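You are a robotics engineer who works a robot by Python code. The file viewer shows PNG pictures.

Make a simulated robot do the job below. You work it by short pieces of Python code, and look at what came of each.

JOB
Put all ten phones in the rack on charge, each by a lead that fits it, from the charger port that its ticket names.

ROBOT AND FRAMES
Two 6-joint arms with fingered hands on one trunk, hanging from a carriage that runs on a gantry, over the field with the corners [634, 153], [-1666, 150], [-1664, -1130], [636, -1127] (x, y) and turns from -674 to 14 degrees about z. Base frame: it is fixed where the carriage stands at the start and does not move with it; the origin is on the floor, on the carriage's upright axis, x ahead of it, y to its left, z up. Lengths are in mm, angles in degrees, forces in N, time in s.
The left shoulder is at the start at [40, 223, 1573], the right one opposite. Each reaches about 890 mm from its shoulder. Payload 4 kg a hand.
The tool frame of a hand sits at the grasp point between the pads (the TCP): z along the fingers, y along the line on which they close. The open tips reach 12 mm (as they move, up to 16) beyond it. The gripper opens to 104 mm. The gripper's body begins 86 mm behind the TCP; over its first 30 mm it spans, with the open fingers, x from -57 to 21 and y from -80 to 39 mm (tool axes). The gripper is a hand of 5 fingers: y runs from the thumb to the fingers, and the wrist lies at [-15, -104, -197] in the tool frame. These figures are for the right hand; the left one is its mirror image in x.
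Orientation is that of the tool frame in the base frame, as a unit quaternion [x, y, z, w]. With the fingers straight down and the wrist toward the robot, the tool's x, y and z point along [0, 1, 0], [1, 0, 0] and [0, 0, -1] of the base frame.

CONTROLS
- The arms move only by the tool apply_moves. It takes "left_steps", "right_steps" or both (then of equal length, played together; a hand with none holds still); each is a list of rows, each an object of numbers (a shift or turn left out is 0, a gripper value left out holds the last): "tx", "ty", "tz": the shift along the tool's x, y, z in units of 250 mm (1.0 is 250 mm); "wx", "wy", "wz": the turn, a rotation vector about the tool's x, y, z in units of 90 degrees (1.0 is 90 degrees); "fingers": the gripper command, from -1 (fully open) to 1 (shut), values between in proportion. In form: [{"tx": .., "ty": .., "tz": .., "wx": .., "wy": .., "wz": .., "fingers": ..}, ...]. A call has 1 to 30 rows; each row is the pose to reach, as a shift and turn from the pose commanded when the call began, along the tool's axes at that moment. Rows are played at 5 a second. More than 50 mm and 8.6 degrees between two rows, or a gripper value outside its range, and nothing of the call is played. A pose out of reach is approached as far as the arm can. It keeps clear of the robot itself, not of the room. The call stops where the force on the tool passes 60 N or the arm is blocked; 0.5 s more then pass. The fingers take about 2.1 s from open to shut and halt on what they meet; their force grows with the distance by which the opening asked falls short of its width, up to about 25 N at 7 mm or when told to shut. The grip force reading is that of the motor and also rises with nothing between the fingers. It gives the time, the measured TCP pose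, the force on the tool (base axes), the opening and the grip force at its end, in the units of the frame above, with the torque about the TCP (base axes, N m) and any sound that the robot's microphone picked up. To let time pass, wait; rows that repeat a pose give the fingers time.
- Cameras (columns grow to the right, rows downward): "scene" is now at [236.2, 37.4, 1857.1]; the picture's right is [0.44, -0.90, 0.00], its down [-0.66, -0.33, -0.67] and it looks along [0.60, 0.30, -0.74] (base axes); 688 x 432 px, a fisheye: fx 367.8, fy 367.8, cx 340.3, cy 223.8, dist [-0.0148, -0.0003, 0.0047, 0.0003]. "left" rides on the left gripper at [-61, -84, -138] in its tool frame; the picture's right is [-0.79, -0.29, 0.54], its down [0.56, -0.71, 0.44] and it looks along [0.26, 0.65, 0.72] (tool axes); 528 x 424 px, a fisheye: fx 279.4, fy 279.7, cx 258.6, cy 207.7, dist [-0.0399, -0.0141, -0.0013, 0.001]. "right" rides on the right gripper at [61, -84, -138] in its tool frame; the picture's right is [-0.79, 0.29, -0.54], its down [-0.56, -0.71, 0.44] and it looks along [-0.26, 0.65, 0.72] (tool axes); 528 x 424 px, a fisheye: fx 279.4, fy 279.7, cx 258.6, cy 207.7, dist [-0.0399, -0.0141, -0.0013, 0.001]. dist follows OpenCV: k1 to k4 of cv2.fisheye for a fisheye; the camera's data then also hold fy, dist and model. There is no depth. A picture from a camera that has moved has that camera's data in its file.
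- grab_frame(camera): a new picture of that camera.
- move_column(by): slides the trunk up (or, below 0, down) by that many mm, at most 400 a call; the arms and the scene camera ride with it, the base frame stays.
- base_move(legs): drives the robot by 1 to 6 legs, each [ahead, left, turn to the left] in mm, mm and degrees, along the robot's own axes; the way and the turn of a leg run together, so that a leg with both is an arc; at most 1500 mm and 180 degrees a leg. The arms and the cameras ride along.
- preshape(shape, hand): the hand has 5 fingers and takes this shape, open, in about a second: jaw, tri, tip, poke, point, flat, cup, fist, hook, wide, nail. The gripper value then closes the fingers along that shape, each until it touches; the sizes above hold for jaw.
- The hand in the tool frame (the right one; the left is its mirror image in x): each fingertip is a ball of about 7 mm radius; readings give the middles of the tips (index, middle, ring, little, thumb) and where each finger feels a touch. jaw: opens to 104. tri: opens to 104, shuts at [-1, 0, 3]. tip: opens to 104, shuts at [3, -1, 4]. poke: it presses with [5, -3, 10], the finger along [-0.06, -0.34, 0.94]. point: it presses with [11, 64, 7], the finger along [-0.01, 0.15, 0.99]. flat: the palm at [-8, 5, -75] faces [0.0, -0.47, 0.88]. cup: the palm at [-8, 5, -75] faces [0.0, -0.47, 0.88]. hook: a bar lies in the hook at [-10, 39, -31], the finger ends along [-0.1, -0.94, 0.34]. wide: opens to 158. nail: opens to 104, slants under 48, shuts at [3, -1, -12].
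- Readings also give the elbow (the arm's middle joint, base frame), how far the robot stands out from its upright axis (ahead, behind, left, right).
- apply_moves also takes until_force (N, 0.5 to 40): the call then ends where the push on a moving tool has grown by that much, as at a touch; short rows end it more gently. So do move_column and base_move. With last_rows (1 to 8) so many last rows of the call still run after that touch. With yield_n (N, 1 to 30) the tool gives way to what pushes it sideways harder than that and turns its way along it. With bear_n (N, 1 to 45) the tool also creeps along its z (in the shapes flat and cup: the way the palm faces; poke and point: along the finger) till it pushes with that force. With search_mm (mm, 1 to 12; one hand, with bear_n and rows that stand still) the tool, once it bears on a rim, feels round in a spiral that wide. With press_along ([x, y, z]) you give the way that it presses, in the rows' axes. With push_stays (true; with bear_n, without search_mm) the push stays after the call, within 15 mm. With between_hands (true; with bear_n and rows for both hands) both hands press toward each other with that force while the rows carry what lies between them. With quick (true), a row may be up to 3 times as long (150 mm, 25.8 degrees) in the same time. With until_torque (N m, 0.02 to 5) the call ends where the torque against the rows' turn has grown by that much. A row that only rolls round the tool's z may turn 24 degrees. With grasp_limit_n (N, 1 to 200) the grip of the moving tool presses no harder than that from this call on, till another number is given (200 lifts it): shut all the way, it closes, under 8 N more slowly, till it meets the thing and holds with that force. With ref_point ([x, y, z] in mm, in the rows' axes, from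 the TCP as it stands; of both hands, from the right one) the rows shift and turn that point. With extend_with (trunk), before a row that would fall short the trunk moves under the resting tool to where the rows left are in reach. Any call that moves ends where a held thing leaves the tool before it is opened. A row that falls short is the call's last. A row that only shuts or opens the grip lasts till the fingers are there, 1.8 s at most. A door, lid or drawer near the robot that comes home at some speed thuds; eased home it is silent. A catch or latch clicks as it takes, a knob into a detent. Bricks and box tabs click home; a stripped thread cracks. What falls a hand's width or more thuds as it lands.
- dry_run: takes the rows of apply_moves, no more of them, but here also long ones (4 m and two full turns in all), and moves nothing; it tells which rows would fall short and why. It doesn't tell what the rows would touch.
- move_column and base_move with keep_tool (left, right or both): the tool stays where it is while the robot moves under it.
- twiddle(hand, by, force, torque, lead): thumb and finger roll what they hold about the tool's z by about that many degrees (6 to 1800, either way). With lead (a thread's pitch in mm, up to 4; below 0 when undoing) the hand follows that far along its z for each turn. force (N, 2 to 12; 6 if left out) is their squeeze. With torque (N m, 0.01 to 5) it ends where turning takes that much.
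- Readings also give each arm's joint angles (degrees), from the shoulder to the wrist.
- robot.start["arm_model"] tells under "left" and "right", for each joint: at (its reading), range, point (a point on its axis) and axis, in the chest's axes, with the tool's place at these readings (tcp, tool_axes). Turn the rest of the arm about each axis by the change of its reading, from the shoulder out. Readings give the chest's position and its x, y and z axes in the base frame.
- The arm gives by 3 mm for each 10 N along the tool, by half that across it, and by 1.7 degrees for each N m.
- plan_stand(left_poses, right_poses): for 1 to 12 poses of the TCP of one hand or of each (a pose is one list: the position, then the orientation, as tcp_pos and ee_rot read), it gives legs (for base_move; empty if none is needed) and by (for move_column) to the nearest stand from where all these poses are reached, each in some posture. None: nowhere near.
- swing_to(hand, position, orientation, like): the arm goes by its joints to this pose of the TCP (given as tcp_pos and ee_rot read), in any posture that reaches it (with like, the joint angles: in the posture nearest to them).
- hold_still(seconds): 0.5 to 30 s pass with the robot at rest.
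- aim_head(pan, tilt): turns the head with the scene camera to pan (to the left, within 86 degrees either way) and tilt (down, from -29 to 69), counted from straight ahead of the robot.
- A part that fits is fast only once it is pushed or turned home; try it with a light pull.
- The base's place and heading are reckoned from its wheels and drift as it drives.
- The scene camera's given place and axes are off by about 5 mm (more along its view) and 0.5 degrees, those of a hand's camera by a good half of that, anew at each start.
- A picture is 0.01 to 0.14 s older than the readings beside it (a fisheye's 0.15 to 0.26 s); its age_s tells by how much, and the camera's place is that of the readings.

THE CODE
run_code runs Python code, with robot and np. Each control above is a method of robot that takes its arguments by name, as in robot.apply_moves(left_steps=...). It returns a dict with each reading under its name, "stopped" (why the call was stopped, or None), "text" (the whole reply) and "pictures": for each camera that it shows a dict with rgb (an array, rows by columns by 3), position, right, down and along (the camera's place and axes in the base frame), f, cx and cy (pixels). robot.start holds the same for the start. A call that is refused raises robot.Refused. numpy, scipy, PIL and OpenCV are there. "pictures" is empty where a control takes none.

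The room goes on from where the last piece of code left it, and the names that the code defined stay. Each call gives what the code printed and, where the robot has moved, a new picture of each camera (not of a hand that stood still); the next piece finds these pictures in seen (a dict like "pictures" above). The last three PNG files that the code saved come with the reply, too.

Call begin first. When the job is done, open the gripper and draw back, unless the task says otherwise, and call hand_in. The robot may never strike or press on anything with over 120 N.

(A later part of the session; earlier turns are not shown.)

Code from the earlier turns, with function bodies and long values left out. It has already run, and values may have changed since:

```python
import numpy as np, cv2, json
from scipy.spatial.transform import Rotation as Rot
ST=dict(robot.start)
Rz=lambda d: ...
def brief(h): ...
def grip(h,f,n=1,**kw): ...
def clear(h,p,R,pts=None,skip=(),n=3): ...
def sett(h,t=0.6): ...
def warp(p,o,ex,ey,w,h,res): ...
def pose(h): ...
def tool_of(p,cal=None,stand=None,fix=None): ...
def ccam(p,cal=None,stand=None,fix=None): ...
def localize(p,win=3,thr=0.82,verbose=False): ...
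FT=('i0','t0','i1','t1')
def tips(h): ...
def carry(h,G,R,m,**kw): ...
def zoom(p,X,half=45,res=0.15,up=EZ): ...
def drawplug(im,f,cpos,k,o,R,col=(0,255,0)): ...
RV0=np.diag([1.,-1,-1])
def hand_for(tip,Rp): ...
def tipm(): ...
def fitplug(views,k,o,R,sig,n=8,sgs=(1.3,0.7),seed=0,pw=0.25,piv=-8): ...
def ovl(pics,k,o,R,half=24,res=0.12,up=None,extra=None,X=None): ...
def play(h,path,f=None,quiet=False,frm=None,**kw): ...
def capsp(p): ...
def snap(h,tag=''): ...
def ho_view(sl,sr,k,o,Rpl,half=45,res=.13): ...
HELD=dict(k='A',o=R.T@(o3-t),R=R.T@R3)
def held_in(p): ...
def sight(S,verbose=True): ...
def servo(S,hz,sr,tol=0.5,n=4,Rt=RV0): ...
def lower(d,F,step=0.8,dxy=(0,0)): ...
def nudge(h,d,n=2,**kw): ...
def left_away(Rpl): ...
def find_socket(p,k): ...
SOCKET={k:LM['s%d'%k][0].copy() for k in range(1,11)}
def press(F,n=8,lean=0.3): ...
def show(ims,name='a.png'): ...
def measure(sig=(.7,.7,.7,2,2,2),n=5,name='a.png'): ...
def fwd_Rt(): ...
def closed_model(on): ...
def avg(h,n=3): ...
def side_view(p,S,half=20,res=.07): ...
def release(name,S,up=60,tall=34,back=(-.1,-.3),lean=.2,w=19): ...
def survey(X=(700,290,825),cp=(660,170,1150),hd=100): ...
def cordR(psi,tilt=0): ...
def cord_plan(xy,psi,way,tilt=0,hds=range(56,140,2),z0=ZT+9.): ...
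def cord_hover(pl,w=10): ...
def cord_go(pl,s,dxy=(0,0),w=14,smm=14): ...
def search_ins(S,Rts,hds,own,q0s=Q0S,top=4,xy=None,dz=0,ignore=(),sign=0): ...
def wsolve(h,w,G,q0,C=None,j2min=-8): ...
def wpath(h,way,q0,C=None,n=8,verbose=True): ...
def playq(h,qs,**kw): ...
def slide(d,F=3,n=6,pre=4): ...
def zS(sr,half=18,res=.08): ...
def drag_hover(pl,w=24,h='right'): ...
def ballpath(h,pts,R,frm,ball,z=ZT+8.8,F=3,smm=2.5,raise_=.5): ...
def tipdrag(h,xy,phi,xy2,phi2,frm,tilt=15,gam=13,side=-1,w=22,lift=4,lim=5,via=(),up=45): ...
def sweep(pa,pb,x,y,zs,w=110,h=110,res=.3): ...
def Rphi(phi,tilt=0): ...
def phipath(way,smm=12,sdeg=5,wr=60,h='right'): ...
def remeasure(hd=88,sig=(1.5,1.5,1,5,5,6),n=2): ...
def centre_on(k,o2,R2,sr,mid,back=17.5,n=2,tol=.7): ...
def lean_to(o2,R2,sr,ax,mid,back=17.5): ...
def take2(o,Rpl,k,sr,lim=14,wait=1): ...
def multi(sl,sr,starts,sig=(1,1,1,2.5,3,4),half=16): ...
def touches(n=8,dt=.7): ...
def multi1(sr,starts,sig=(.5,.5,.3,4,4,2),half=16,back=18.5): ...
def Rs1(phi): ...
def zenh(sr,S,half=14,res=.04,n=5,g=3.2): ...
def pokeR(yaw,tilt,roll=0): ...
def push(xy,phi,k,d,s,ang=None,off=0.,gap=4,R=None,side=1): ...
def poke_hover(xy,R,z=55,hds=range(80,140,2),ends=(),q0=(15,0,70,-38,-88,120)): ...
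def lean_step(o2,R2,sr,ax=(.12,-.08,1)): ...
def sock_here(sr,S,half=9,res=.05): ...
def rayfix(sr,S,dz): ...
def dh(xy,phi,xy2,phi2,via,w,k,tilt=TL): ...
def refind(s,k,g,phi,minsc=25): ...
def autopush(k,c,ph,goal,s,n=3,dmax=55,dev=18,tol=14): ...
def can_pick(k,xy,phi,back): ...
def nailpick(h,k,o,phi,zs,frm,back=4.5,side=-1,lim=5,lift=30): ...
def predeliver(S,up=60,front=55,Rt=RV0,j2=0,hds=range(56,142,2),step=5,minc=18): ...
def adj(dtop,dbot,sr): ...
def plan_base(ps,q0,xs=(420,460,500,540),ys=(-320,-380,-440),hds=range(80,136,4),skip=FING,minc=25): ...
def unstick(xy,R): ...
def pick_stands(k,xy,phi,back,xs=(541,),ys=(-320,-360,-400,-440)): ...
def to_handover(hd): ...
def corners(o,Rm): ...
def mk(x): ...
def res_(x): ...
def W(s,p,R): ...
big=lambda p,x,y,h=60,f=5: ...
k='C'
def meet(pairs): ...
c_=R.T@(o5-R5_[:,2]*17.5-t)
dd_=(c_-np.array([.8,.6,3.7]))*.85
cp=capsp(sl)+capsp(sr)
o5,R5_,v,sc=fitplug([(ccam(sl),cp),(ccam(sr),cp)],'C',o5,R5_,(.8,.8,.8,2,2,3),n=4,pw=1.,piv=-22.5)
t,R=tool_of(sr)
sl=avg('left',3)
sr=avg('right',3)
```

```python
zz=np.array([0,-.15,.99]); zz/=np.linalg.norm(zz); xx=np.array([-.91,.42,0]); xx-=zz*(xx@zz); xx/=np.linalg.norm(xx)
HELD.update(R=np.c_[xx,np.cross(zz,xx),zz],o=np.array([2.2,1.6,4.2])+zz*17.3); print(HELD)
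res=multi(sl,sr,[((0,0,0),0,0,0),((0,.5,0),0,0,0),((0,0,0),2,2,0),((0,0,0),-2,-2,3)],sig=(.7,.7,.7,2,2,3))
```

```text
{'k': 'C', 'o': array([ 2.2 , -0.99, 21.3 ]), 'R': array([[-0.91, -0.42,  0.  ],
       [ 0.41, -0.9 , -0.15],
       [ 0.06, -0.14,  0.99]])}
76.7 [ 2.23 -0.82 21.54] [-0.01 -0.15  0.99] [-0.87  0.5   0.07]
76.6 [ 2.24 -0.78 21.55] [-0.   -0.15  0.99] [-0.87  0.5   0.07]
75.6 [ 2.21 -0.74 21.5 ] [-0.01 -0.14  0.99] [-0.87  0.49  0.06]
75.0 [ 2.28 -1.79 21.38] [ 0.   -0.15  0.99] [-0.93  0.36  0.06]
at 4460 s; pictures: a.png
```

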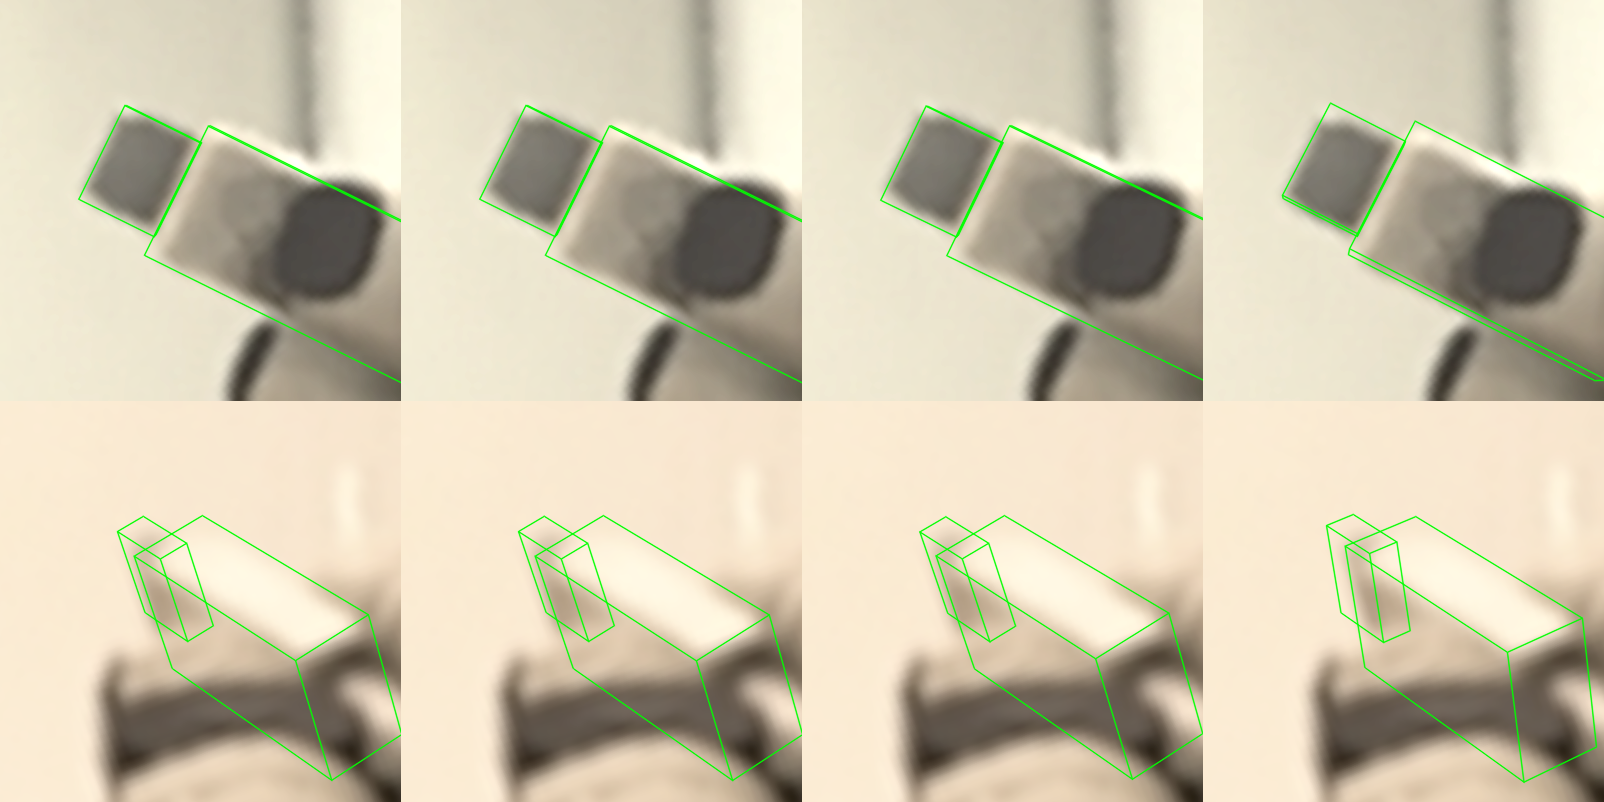

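```python
HELD.update(o=np.array([2.15,-.85,21.35]),R=res[0][1]@Rz(2.))
print(HELD)
closed_model(True)
left_away(R5_)
S=np.array(SOCKET[10],float); pn,Rn=hand_for(S,RV0); print(S,pn,Rn,clear('right',pn-[0,0,8],Rn,skip=FT,n=6),clear('right',pn-[0,0,8],Rn,n=6))
```

```text
{'k': 'C', 'o': array([ 2.15, -0.85, 21.35]), 'R': array([[-0.88, -0.47, -0.01],
       [ 0.47, -0.87, -0.15],
       [ 0.06, -0.13,  0.99]])}
[782.3  453.3  976.26] [ 783.21  450.2  1004.19] [[-0.88  0.47  0.06]
 [ 0.47  0.87  0.13]
 [ 0.01  0.15 -0.99]] [(25, 'backrow', 'm'), (32, 'C6', 'm'), (45, 'C4', 'i2'), (48, 'ph10', 'm'), (64, 'B8', 'l'), (71, 'back', 'i2')] [(9, 'ph10', 't0'), (25, 'backrow', 'm'), (32, 'C6', 'm'), (45, 'C4', 'i2'), (64, 'B8', 'l'), (71, 'back', 'i2')]
at 4463 s; pictures: scene, left
```

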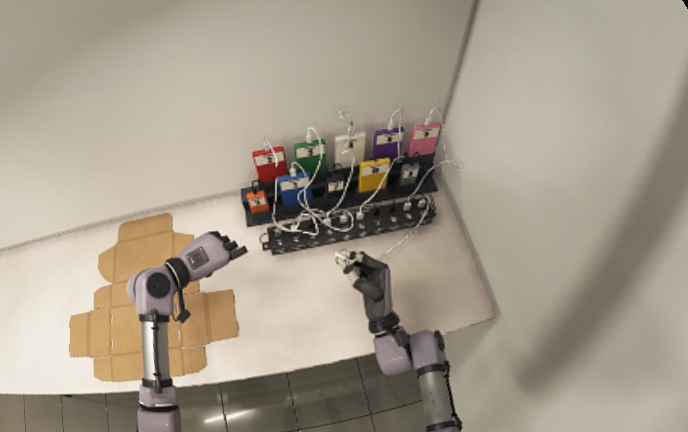

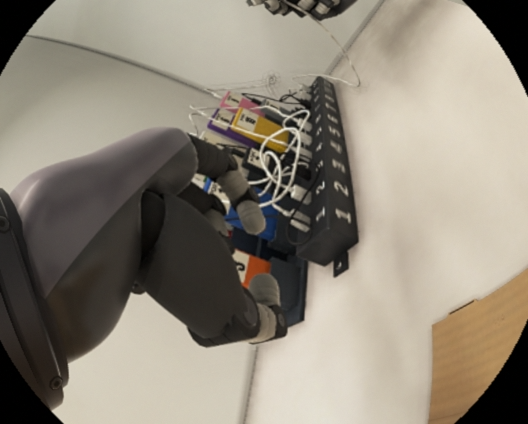

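```python
sr,Rn=predeliver(S,up=55,front=70,step=4)
touches()
o_,Rp_=held_in(sr); show([ovl([sr],'C',o_,Rp_,half=18,res=.06),zoom(sr,S,30,.1)[0]])
find_socket(sr,10)
```

```text
heading (np.float64(4.586549345889594), 98, array([ 31.,  -0.,  85., -25., -78.,  33.])) [(25, 'backrow', 'm'), (32, 'C6', 'm'), (45, 'C4', 'i2'), (47, 'ph10', 'm')]
 plan [[667, 216, 1021], [638, 223, 1021], [698, 253, 1029], [667, 261, 1029], [729, 290, 1037], [696, 300, 1037], [761, 325, 1046], [726, 337, 1046], [793, 358, 1055], [756, 372, 1055], [783, 380, 1059]] (38, 'table', 'wrist') 214 j2 -5
stand [-0.3  -0.48  0.1 ] n [10] rms 0.67
right: p=[ 784.01  380.6  1059.75] F=[-1.3, 0.3, -1.0] w=0.0 gf=19.2 q=[ 31.6   0.   85.6 -25.  -78.4  32.4] stop=None ([[5.6, 9.5, 5.9], [-9.9, -1.7, 3.0], [-0.5, -4.5, 2.5]], [[4.0, 5.2, 4.4], None, [-0.9, -1.9, 3.2]])
 contacts [[3.9, 5.1, 5.0], [nan, nan, nan], [-2.1, -1.8, 3.0]] tips [[5.6, 9.5, 5.9], [-9.9, -1.7, 3.0], [-0.5, -4.5, 2.5]] gf 18.6
 socket (array([-0.05,  0.03,  0.  ]), 0.97) ticket (array([0.01, 0.  , 0.17]), 0.96)
at 4483 s; pictures: scene, right, left, a.png
```

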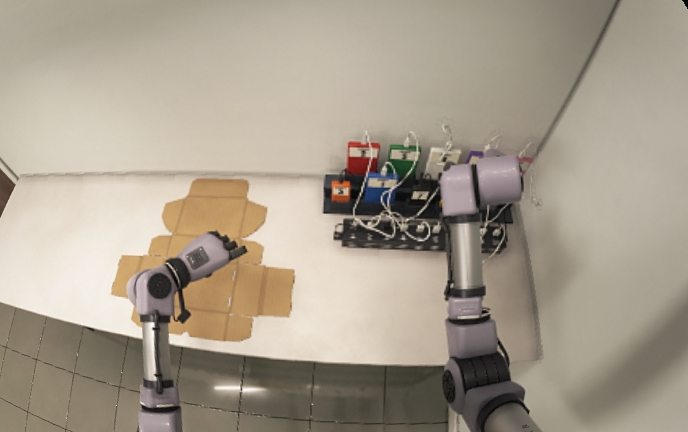

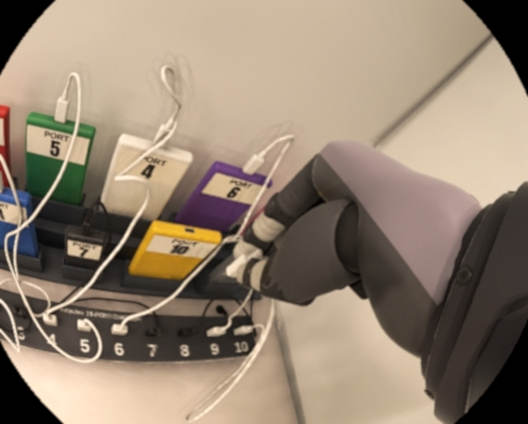

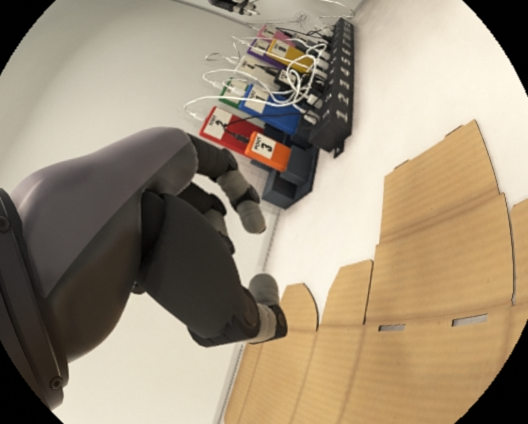

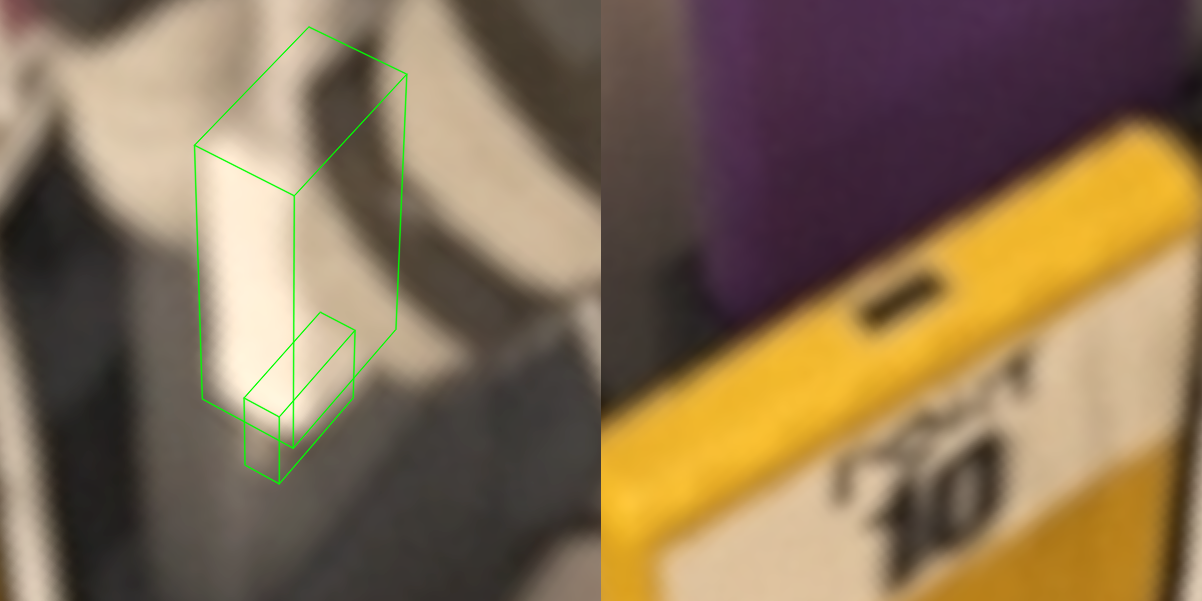

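```python
pn,Rn=hand_for(S,RV0)
carry('right',S+[0,-25,38],Rn,tipm(),until_force=4); carry('right',S+[0,-4,18],Rn,tipm(),until_force=4)
sr,e=sight(S); touches()
sr=avg('right',4); localize(sr,3)
res=multi1(sr,[((0,0,0),0,0,0),((0,0,0),0,4,0),((0,0,0),0,-4,0)],sig=(.7,.7,.4,3,4,2),back=17.3)
```

```text
tip-socket [ 0.33 -5.34 16.  ] tilt [ 0.31 -0.16 -0.28]
 contacts [[4.0, 5.0, 4.8], [nan, nan, nan], [-2.0, -2.0, 3.0]] tips [[5.6, 9.5, 5.9], [-9.9, -1.7, 3.0], [-0.5, -4.5, 2.5]] gf 18.5
43.7 [ 1.77 -1.11 21.17] [-0.01 -0.18  0.98] [-0.88  0.47  0.08] pivot [1.94 1.98 4.15]
42.4 [ 1.18 -0.43 21.3 ] [-0.04 -0.13  0.99] [-0.88  0.48  0.02] pivot [1.95 1.82 4.16]
44.1 [ 1.95 -1.26 21.15] [ 0.   -0.19  0.98] [-0.87  0.47  0.1 ] pivot [1.87 2.02 4.16]
at 4493 s; pictures: scene, right, a.png
```

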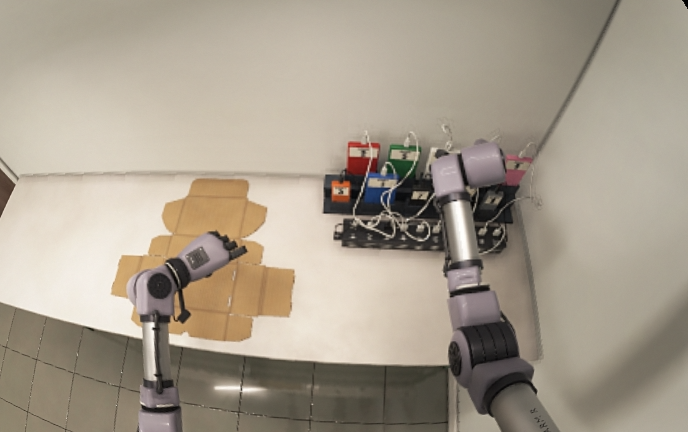

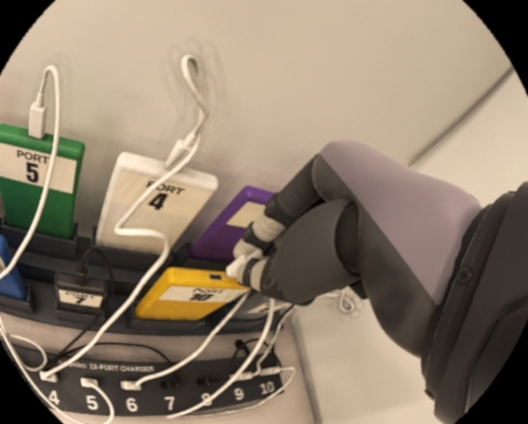

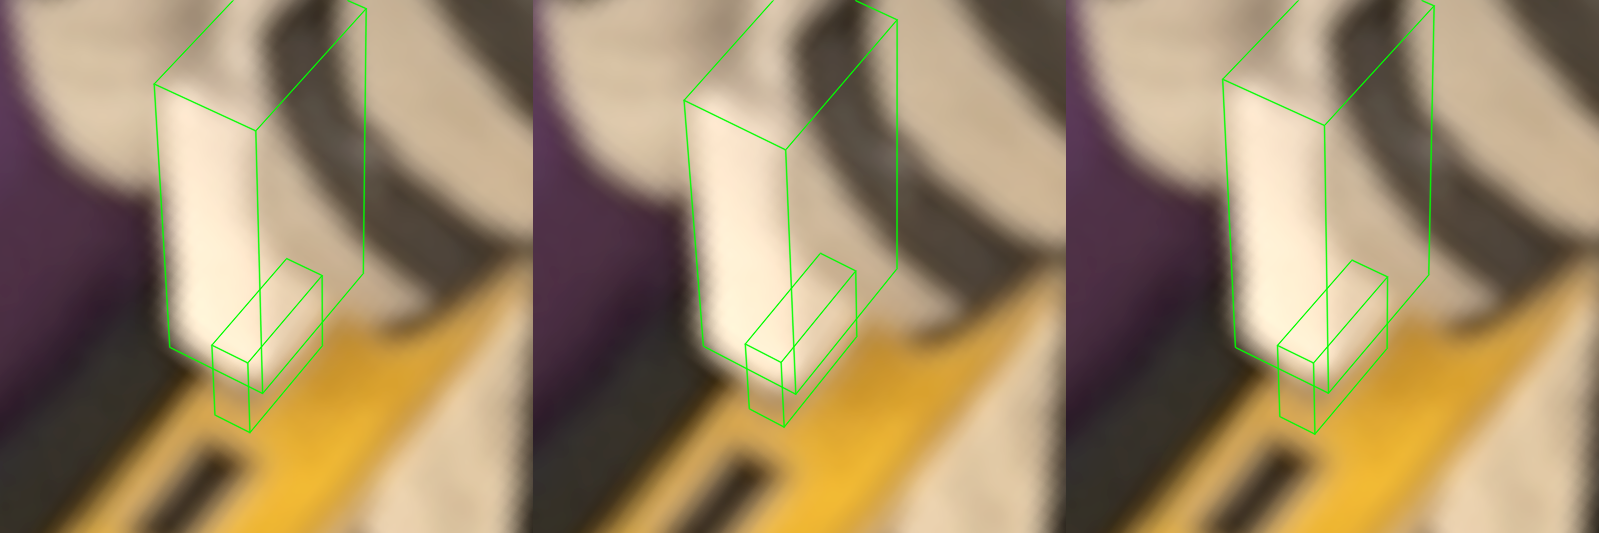

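```python
HELD.update(o=(res[0][0]+res[1][0])/2,R=Rot.from_matrix([res[0][1],res[1][1]]).mean().as_matrix()@Rz(1.)); print(HELD)
d_,im=sock_here(sr,S); find_socket(sr,10)
sr,e=sight(S)
sr=servo(S,3,sr,tol=.45)
o_,Rp_=held_in(sr); show([ovl([sr],'C',o_,Rp_,half=18,res=.06,extra=[S]),im]); print(brief('right'),ST['right_touch'])
```

```text
{'k': 'C', 'o': array([ 1.48, -0.77, 21.24]), 'R': array([[-0.89, -0.46, -0.03],
       [ 0.46, -0.87, -0.15],
       [ 0.05, -0.15,  0.99]])}
 slot offset [-0.16 -0.05  0.  ]
 socket (array([-0.09, -0.03,  0.  ]), 0.98) ticket (array([-0.03,  0.  , -0.42]), 0.96)
 tip-socket [ 1.08 -5.72 16.16] tilt [-0.63 -1.07 -0.68]
 tip-socket [-0.76  0.67  2.95] tilt [ 0.1  -0.18  0.11]
 tip-socket [ 0.09 -0.41  2.03] tilt [0.11 0.32 0.1 ]
right: p=[ 782.71  449.59 1006.25] F=[0.5, -0.2, -0.2] w=0.0 gf=18.6 q=[ 39.7   1.6  60.2 -25.1 -61.4  40. ] stop=None [[4.5, 5.5, 4.9], None, None, None, [-2.4, -2.4, 3.0]]
at 4496 s; pictures: scene, right, a.png
```

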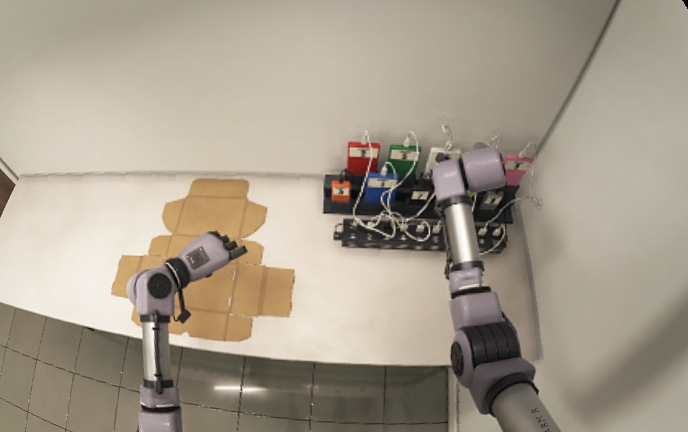

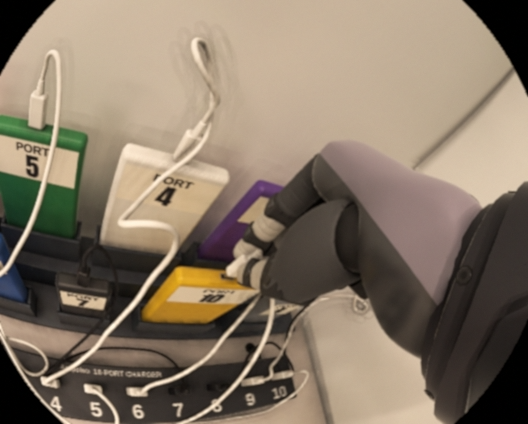

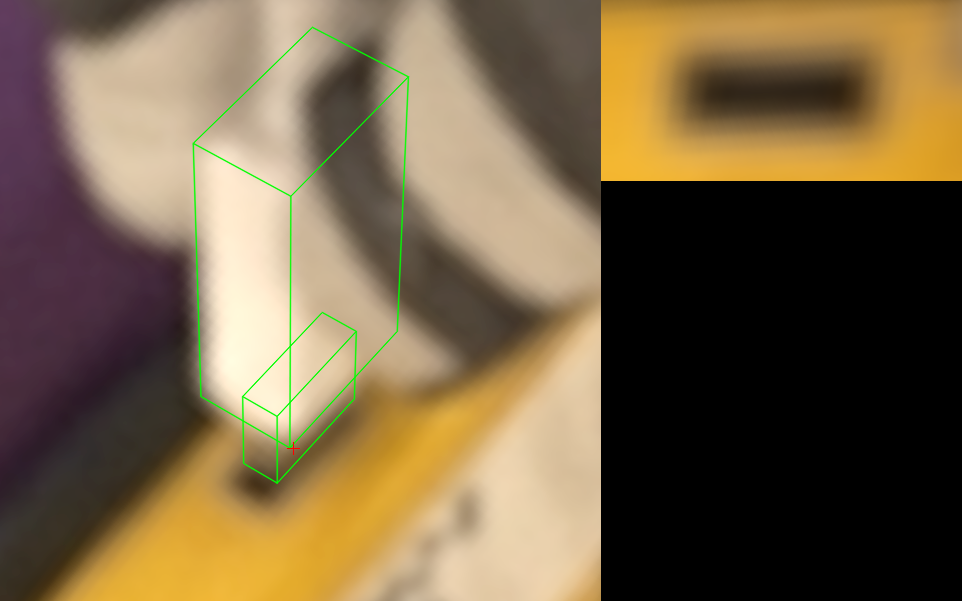

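```python
lower(7,2.5,dxy=(0,.3))
sr,e=sight(S)
o_,Rp_=held_in(sr)
show([ovl([sr],'C',o_,Rp_,half=18,res=.07,extra=[S]),zenh(sr,S,half=14,res=.055,g=1.3,n=3)]); print(brief('right'))
```

```text
lower [ 1.5   1.79 -2.91] F [0.1, 0.5, 1.0] ['stopped in row 7 (right hand): the force on the tool changed by as much as was asked; the '] {}
 tip-socket [ 0.47  0.3  -0.55] tilt [0.1  0.31 0.09]
right: p=[ 784.21  451.38 1003.34] F=[0.3, 1.0, 1.2] w=0.0 gf=19.1 q=[ 39.7   1.7  59.6 -25.1 -61.   40.3] stop=None
at 4498 s; pictures: scene, a.png
```

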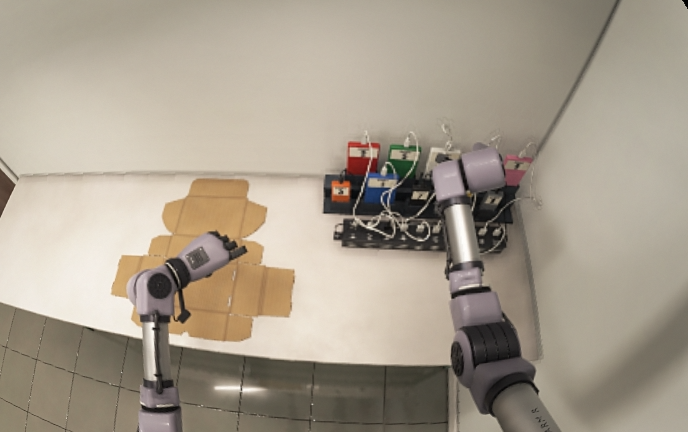

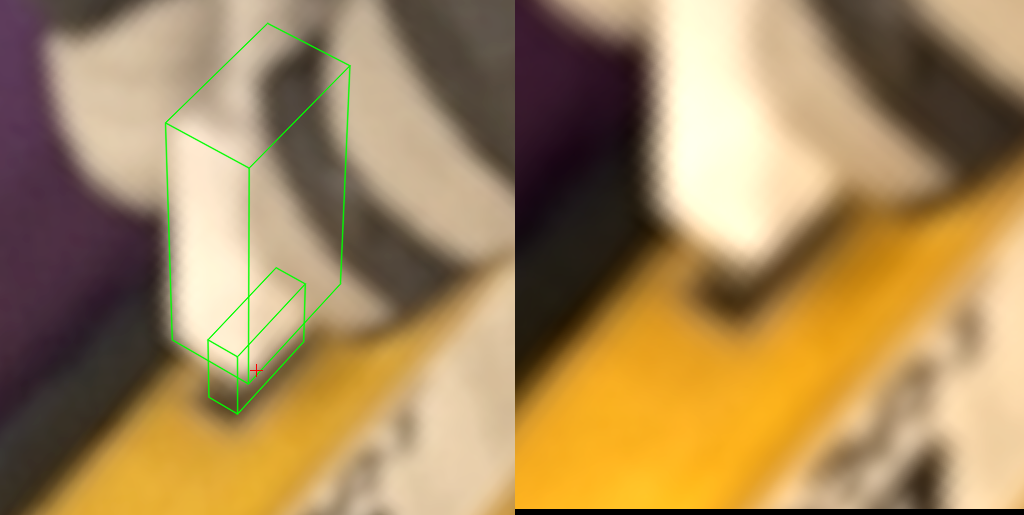

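```python
nudge('right',[-.8,-.3,.3]); sr,e=sight(S)
press(5,n=4,lean=.25)
sr,e=sight(S); print(brief('right'))
o_,Rp_=held_in(sr)
show([ovl([sr],'C',o_,Rp_,half=18,res=.07,extra=[S]),zenh(sr,S,half=14,res=.055,g=1.3,n=3)])
```

```text
tip-socket [ 0.52  0.32 -0.52] tilt [0.1  0.31 0.09]
 press 5 [ 0.3 -0.4 -0.4] F [0.3, -0.7, 4.7] []
 tip-socket [ 0.7   0.18 -1.29] tilt [0.32 0.29 0.11]
right: p=[ 784.51  450.98 1003.04] F=[1.2, 0.1, 4.9] w=0.0 gf=18.8 q=[ 39.4   1.7  59.9 -25.2 -60.7  40.4] stop=None
at 4501 s; pictures: scene, a.png
```

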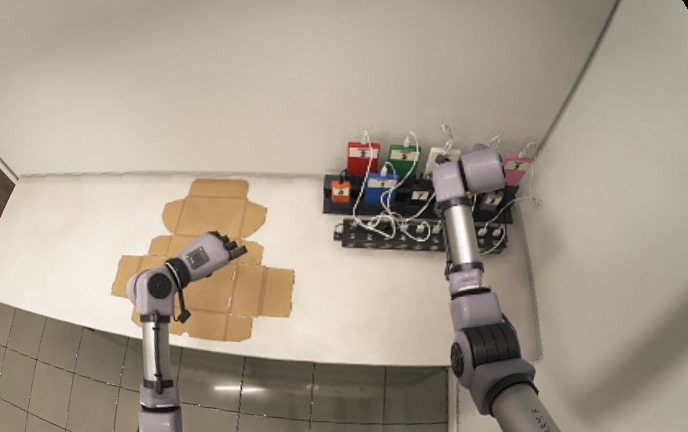

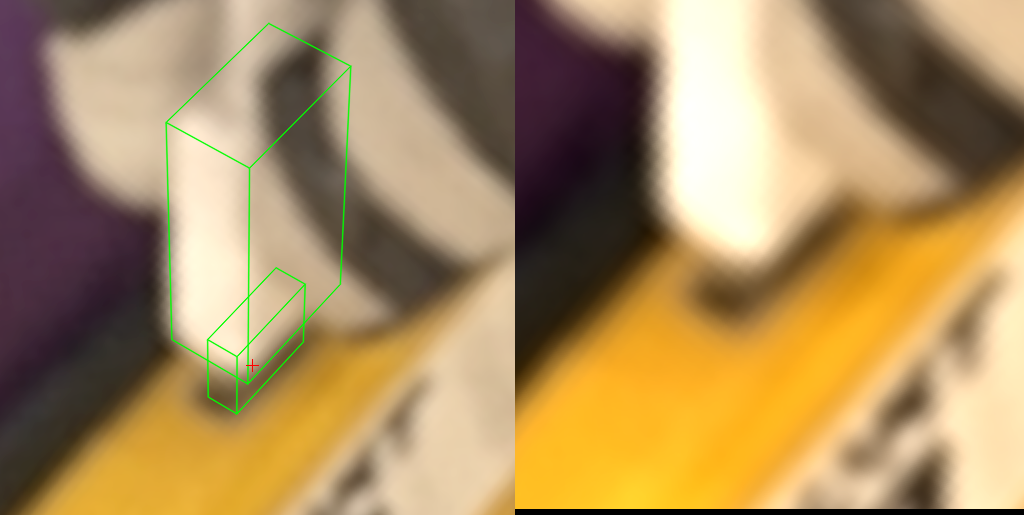

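```python
p,R0=pose('right'); play('right',[(p+[0,0,2],R0),(p+[-.5,0,4.5],R0)],quiet=True); sr,e=sight(S)
S2=S+np.array([-.7,-.1,0])
sr=servo(S2,2.2,sr,tol=.4,n=4)
o_,Rp_=held_in(sr); im0=ovl([sr],'C',o_,Rp_,half=18,res=.07,extra=[S])
lower(6,2.5,step=.6)
sr,e=sight(S)
o_,Rp_=held_in(sr)
show([im0,ovl([sr],'C',o_,Rp_,half=18,res=.07,extra=[S]),zenh(sr,S,half=14,res=.055,g=1.3,n=3)]); print(brief('right'))
```

```text
tip-socket [-0.2  -1.47 -0.63] tilt [0.08 0.3  0.07]
 tip-socket [-0.43  0.32  2.43] tilt [-0.36 -0.23  0.08]
 tip-socket [0.93 0.44 2.11] tilt [ 0.08 -0.23 -0.43]
 tip-socket [-0.53 -0.3   2.21] tilt [0.07 0.32 0.08]
 tip-socket [ 0.33 -0.28  2.21] tilt [0.08 0.29 0.07]
 lower [-1.   -0.22 -2.7 ] F [-0.4, 0.1, 0.1] ['stopped in row 10 (right hand): the force on the tool changed by as much as was asked; the'] {}
 tip-socket [-1.09 -0.44 -0.42] tilt [0.1  0.31 0.08]
right: p=[ 781.91  449.48 1003.35] F=[-0.6, 0.2, -0.6] w=0.0 gf=19.3 q=[ 39.6   1.5  59.8 -25.3 -61.1  40.3] stop=None
at 4510 s; pictures: scene, a.png
```

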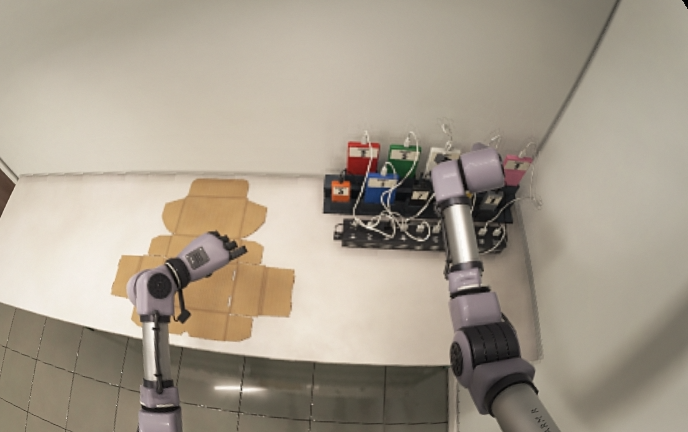

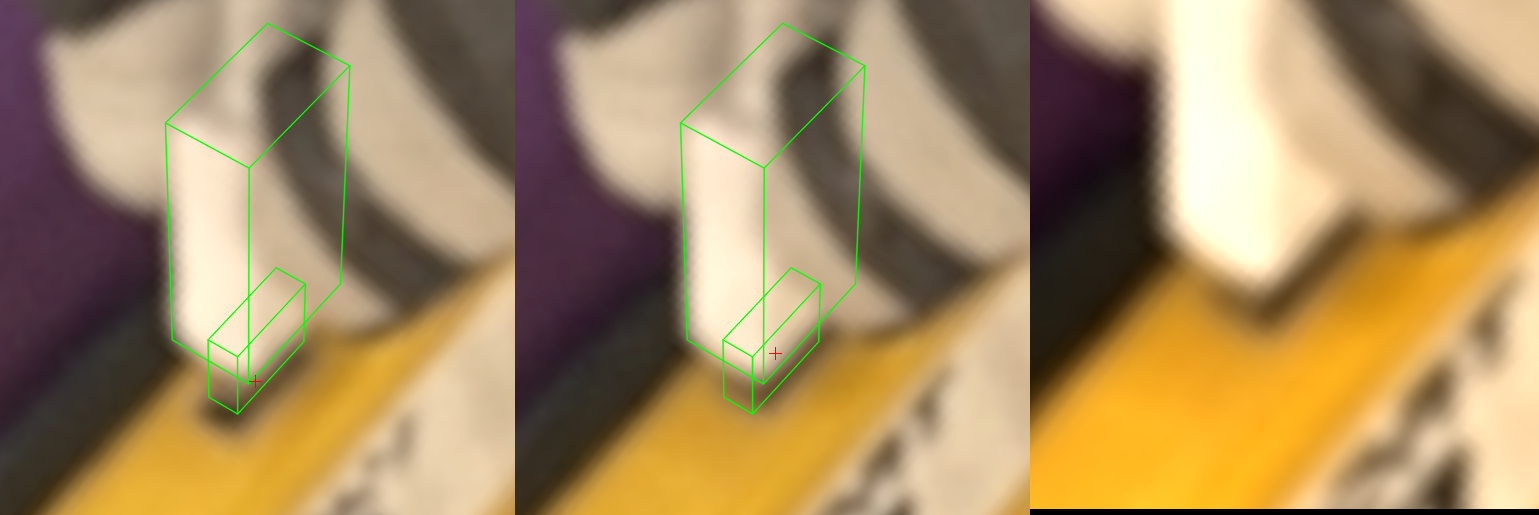

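```python
press(6,n=4,lean=.15)
sr,e=sight(S); print(brief('right'))
o_,Rp_=held_in(sr)
show([ovl([sr],'C',o_,Rp_,half=18,res=.07,extra=[S]),zenh(sr,S,half=14,res=.055,g=1.3,n=3)])
```

```text
press 6 [ 0.4   1.3  -0.81] F [0.1, -0.7, 6.8] []
 tip-socket [-0.23  0.74 -1.3 ] tilt [0.48 0.24 0.08]
right: p=[ 782.31  450.87 1002.54] F=[0.3, -0.6, 5.5] w=0.0 gf=19.5 q=[ 39.6   1.6  59.6 -25.4 -60.5  40.5] stop=None
at 4511 s; pictures: scene, a.png
```

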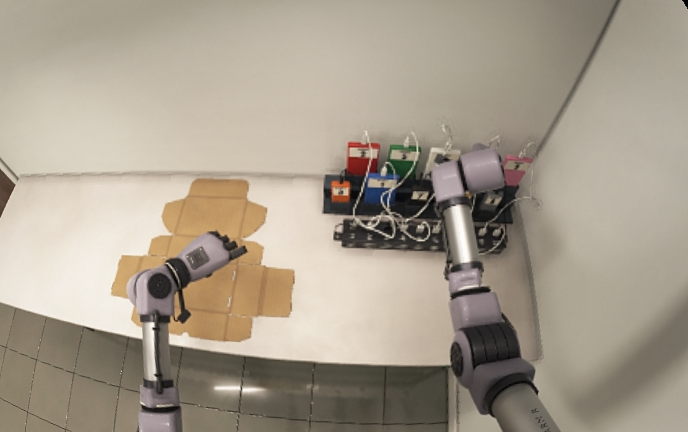

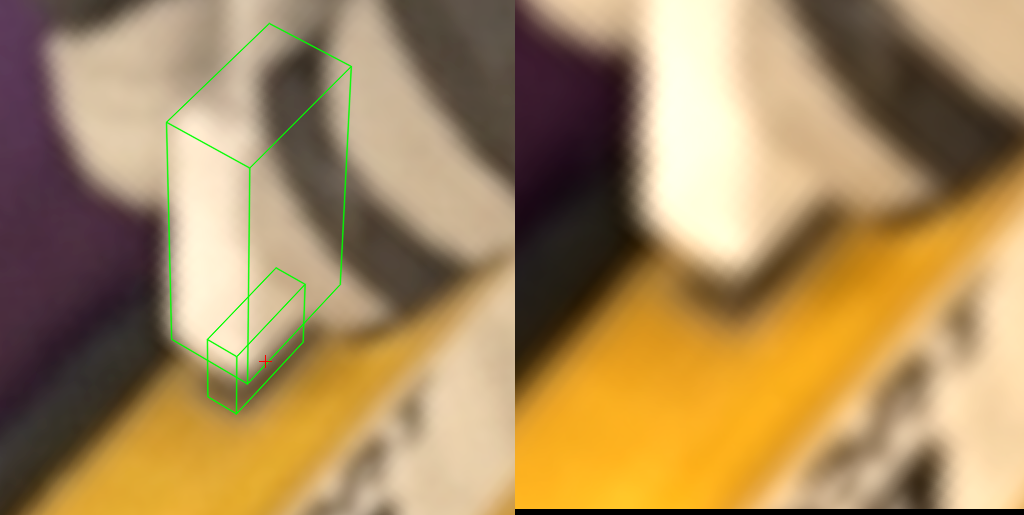

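```python
p,R0=pose('right'); play('right',[(p+[0,-.5,2.5],R0),(p+[0,-1,5],R0),(p+[0,-1,7],R0)],quiet=True); sr,e=sight(S)
S3=S+np.array([12,0,0.])
sr=servo(S3,2.2,sr,tol=.8,n=2)
lower(6,2.5,step=.6); sr,e=sight(S3); print(brief('right'))
def foot(sr,C_,half=11,res=.035,n=5,g=1.25):
    ims=[]
    for i in range(n):
        p=snap('right'); p['fix']=sr['fix']; ims.append(warp(ccam(p),C_,np.array([1.,0,0]),np.array([0,1.,0]),2*half,2*half,res).astype(float))
    im=np.ascontiguousarray(np.clip(np.mean(ims,0)*g,0,255).astype(np.uint8)); raw=im.copy(); o_,Rp_=held_in(sr); c=ccam(sr)['position']; N=im.shape[0]/2
    def f(X):
        X=np.asarray(X,float); Y=c+(X-c)*((C_[2]-c[2])/(X[...,2]-c[2]))[...,None]; return np.stack([N+(Y[...,0]-C_[0])/res,N-(Y[...,1]-C_[1])/res],-1)
    drawplug(im,f,c,HELD['k'],o_,Rp_); return np.hstack([raw,im])
show([foot(sr,S3-[3,0,0])]); print((S-ccam(sr)['position']))
```

```text
tip-socket [ 0.35 -2.06  1.08] tilt [-0.05 -0.18  0.02]
 tip-socket [-0.55 -0.21  2.75] tilt [0.07 0.15 0.13]
 lower [-0.5  -0.01 -1.3 ] F [-0.2, 0.2, 1.4] ['stopped in row 9 (right hand): the force on the tool changed by as much as was asked; the '] {}
 tip-socket [-0.7   0.19  0.52] tilt [0.29 0.08 0.09]
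right: p=[ 794.41  451.4  1003.94] F=[0.2, -0.1, 0.7] w=0.0 gf=18.5 q=[ 39.8   2.8  59.7 -23.9 -60.9  39.5] stop=None
[  88.4    72.46 -157.83]
at 4517 s; pictures: scene, right, a.png
```

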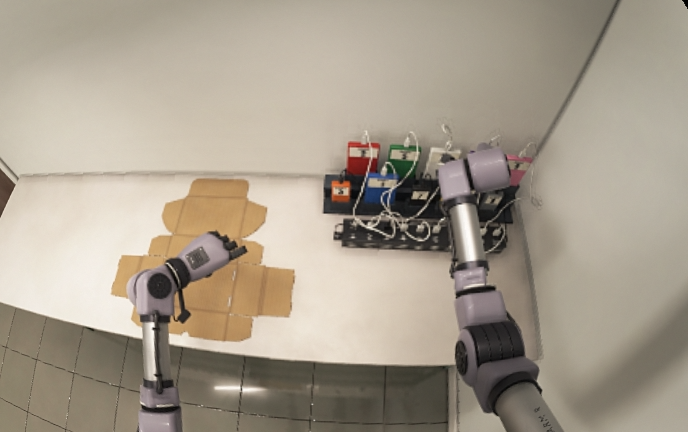

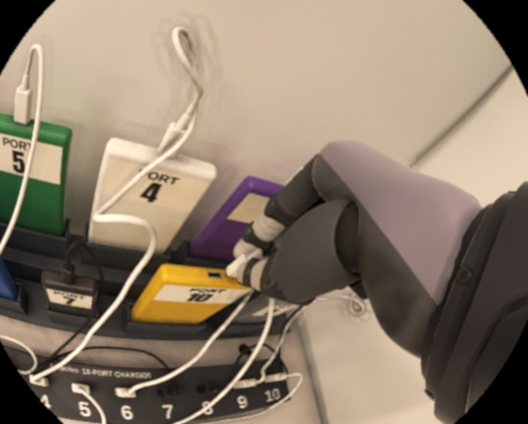

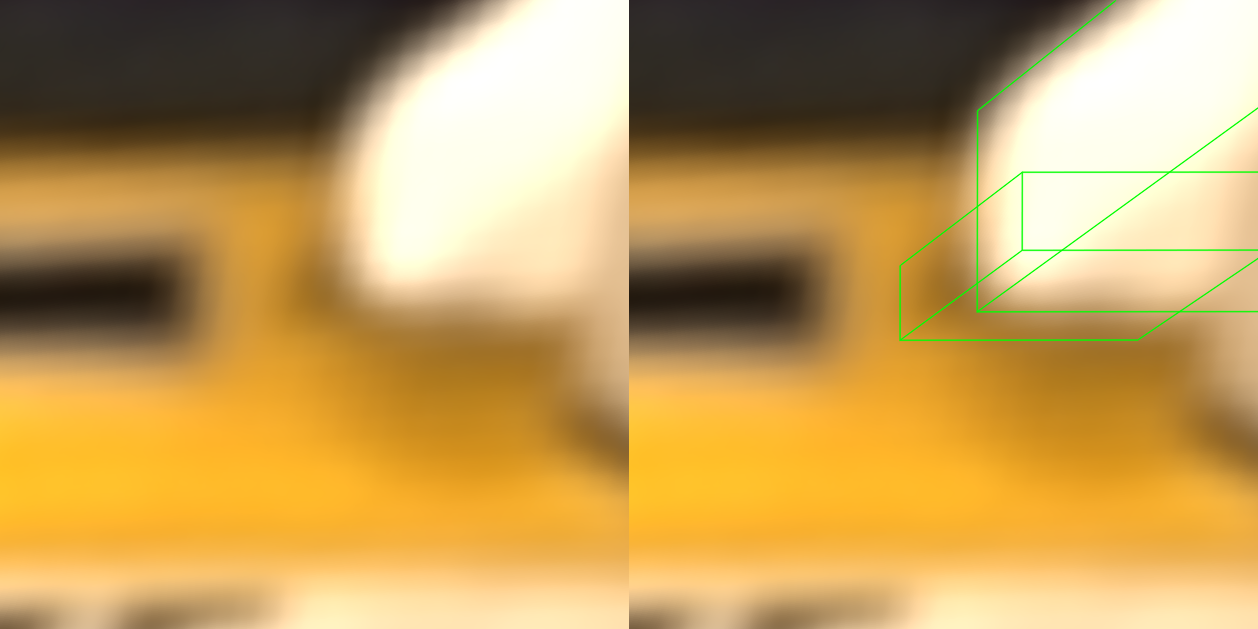

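```python
rayfix(sr,S,.5)
p,R0=pose('right'); play('right',[(p+[0,0,3],R0),(p+[0,0,6],R0),(p+[2,0,8],R0)],quiet=True); sr,e=sight(S)
sa=avg('right',4); localize(sa,3); d_,im=sock_here(sa,S); find_socket(sa,10)
S=np.array(SOCKET[10],float)+d_*np.array([1,1,0]); print(S)
sr=servo(S,3,sr,tol=.4,n=4)
o_,Rp_=held_in(sr); show([ovl([sr],'C',o_,Rp_,half=18,res=.07,extra=[S]),im])
```

```text
ray [ 0.56  0.46 -1.  ]
 tip-socket [12.82  0.73  7.56] tilt [0.17 0.15 0.17]
 slot offset [0.09 0.15 0.  ]
 socket (array([0.17, 0.16, 0.  ]), 0.98) ticket (array([-0.03,  0.  ,  0.38]), 0.98)
[782.38 453.45 976.26]
 tip-socket [-0.14  0.11  2.21] tilt [0.04 0.14 0.09]
at 4520 s; pictures: scene, right, a.png
```

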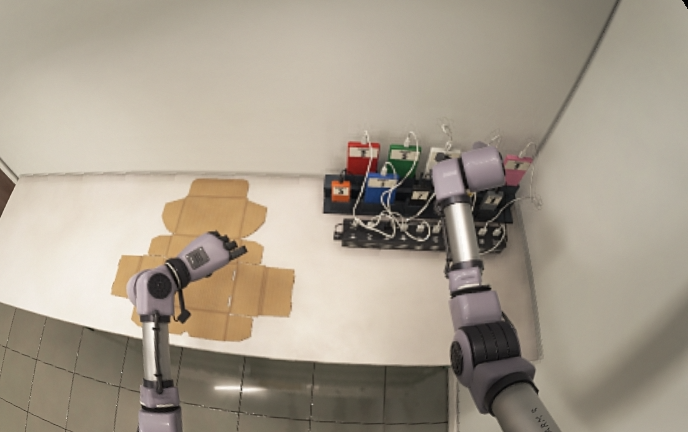

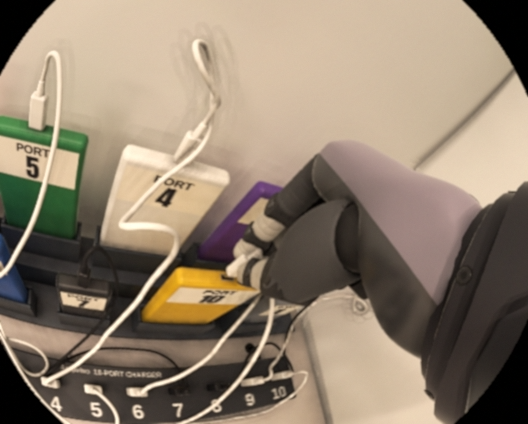

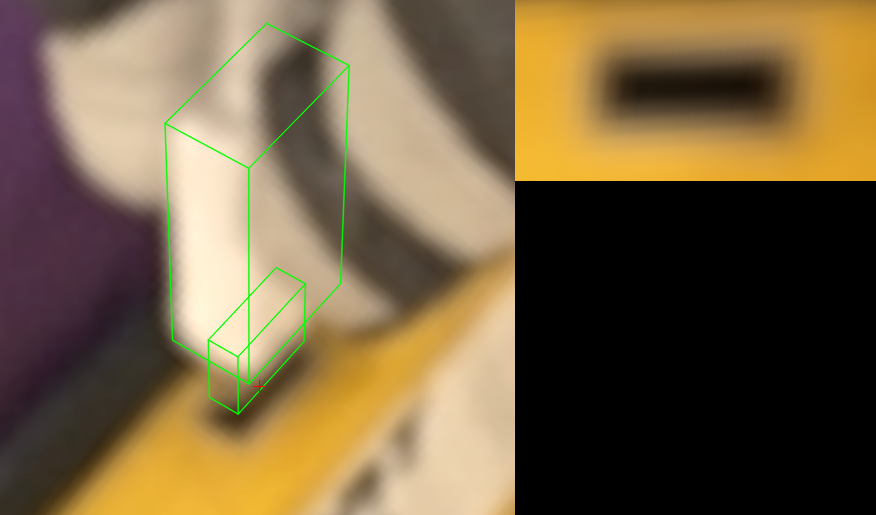

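```python
lower(6,2.5,step=.6); sr,e=sight(S)
press(7,n=4,lean=.22)
sr,e=sight(S); print(brief('right'))
o_,Rp_=held_in(sr)
show([ovl([sr],'C',o_,Rp_,half=18,res=.07,extra=[S]),zenh(sr,S,half=14,res=.055,g=1.3,n=3)])
```

```text
lower [-1.2   0.98 -3.4 ] F [0.0, 0.0, 0.6] ['stopped in row 9 (right hand): the force on the tool changed by as much as was asked; the '] {}
 tip-socket [ 0.14  0.29 -1.14] tilt [0.02 0.16 0.11]
 press 7 [ 0.71 -0.49  0.2 ] F [-1.1, -0.6, 6.0] []
 tip-socket [ 0.67  0.4  -2.37] tilt [0.37 0.12 0.12]
right: p=[ 783.91  450.18 1002.84] F=[-0.5, -0.5, 6.2] w=0.0 gf=18.6 q=[ 39.4   1.6  59.7 -25.5 -60.6  40.5] stop=None
at 4524 s; pictures: scene, right, a.png
```

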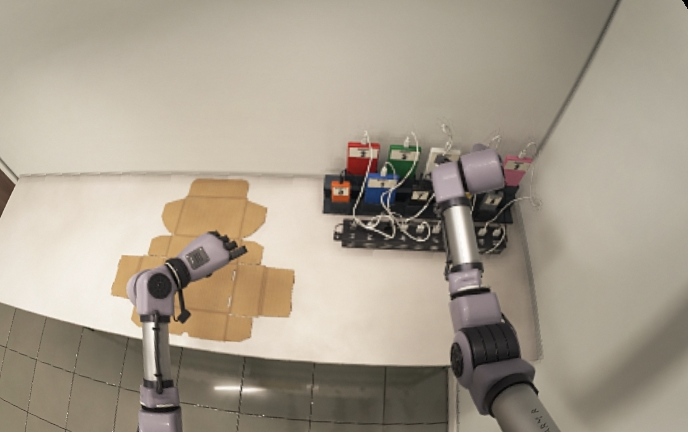

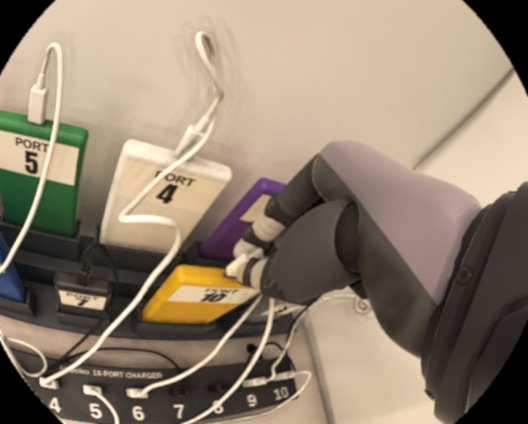

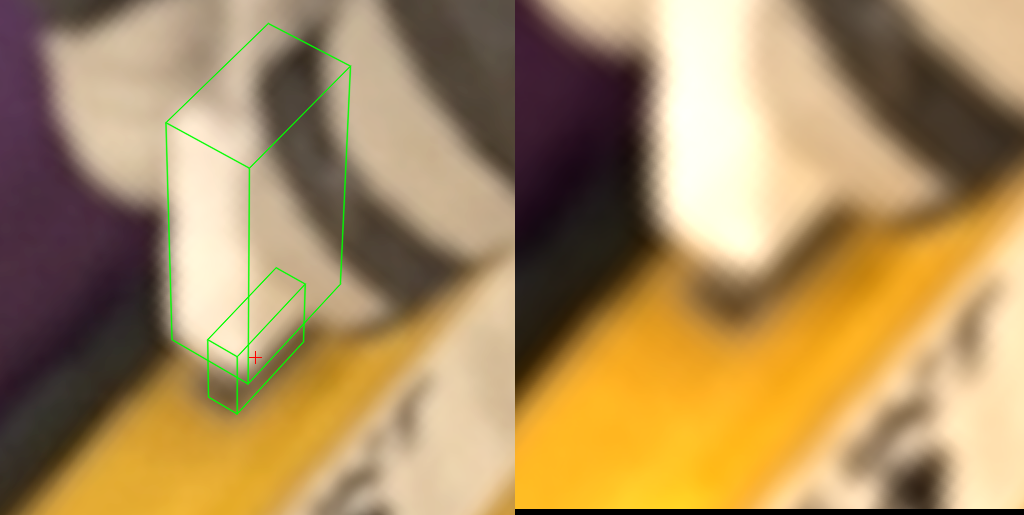

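```python
press(16.5,n=6,lean=.28)
sr,e=sight(S); print(brief('right'))
o_,Rp_=held_in(sr)
show([ovl([sr],'C',o_,Rp_,half=18,res=.07,extra=[S]),zenh(sr,S,half=14,res=.055,g=1.3,n=3)])
```

```text
!! heard snap at 4525.5
 press 16.5 [ 0.51  1.07 -7.92] F [-2.6, 0.1, 15.2] ['heard: snap']
 tip-socket [ 0.87  0.04 -8.79] tilt [0.81 0.15 0.16]
right: p=[784.31 451.05 994.93] F=[-1.5, -0.2, 14.8] w=0.0 gf=19.0 q=[ 38.6   1.6  59.7 -25.8 -59.4  41.1] stop=None
at 4526 s; pictures: scene, right, a.png
```

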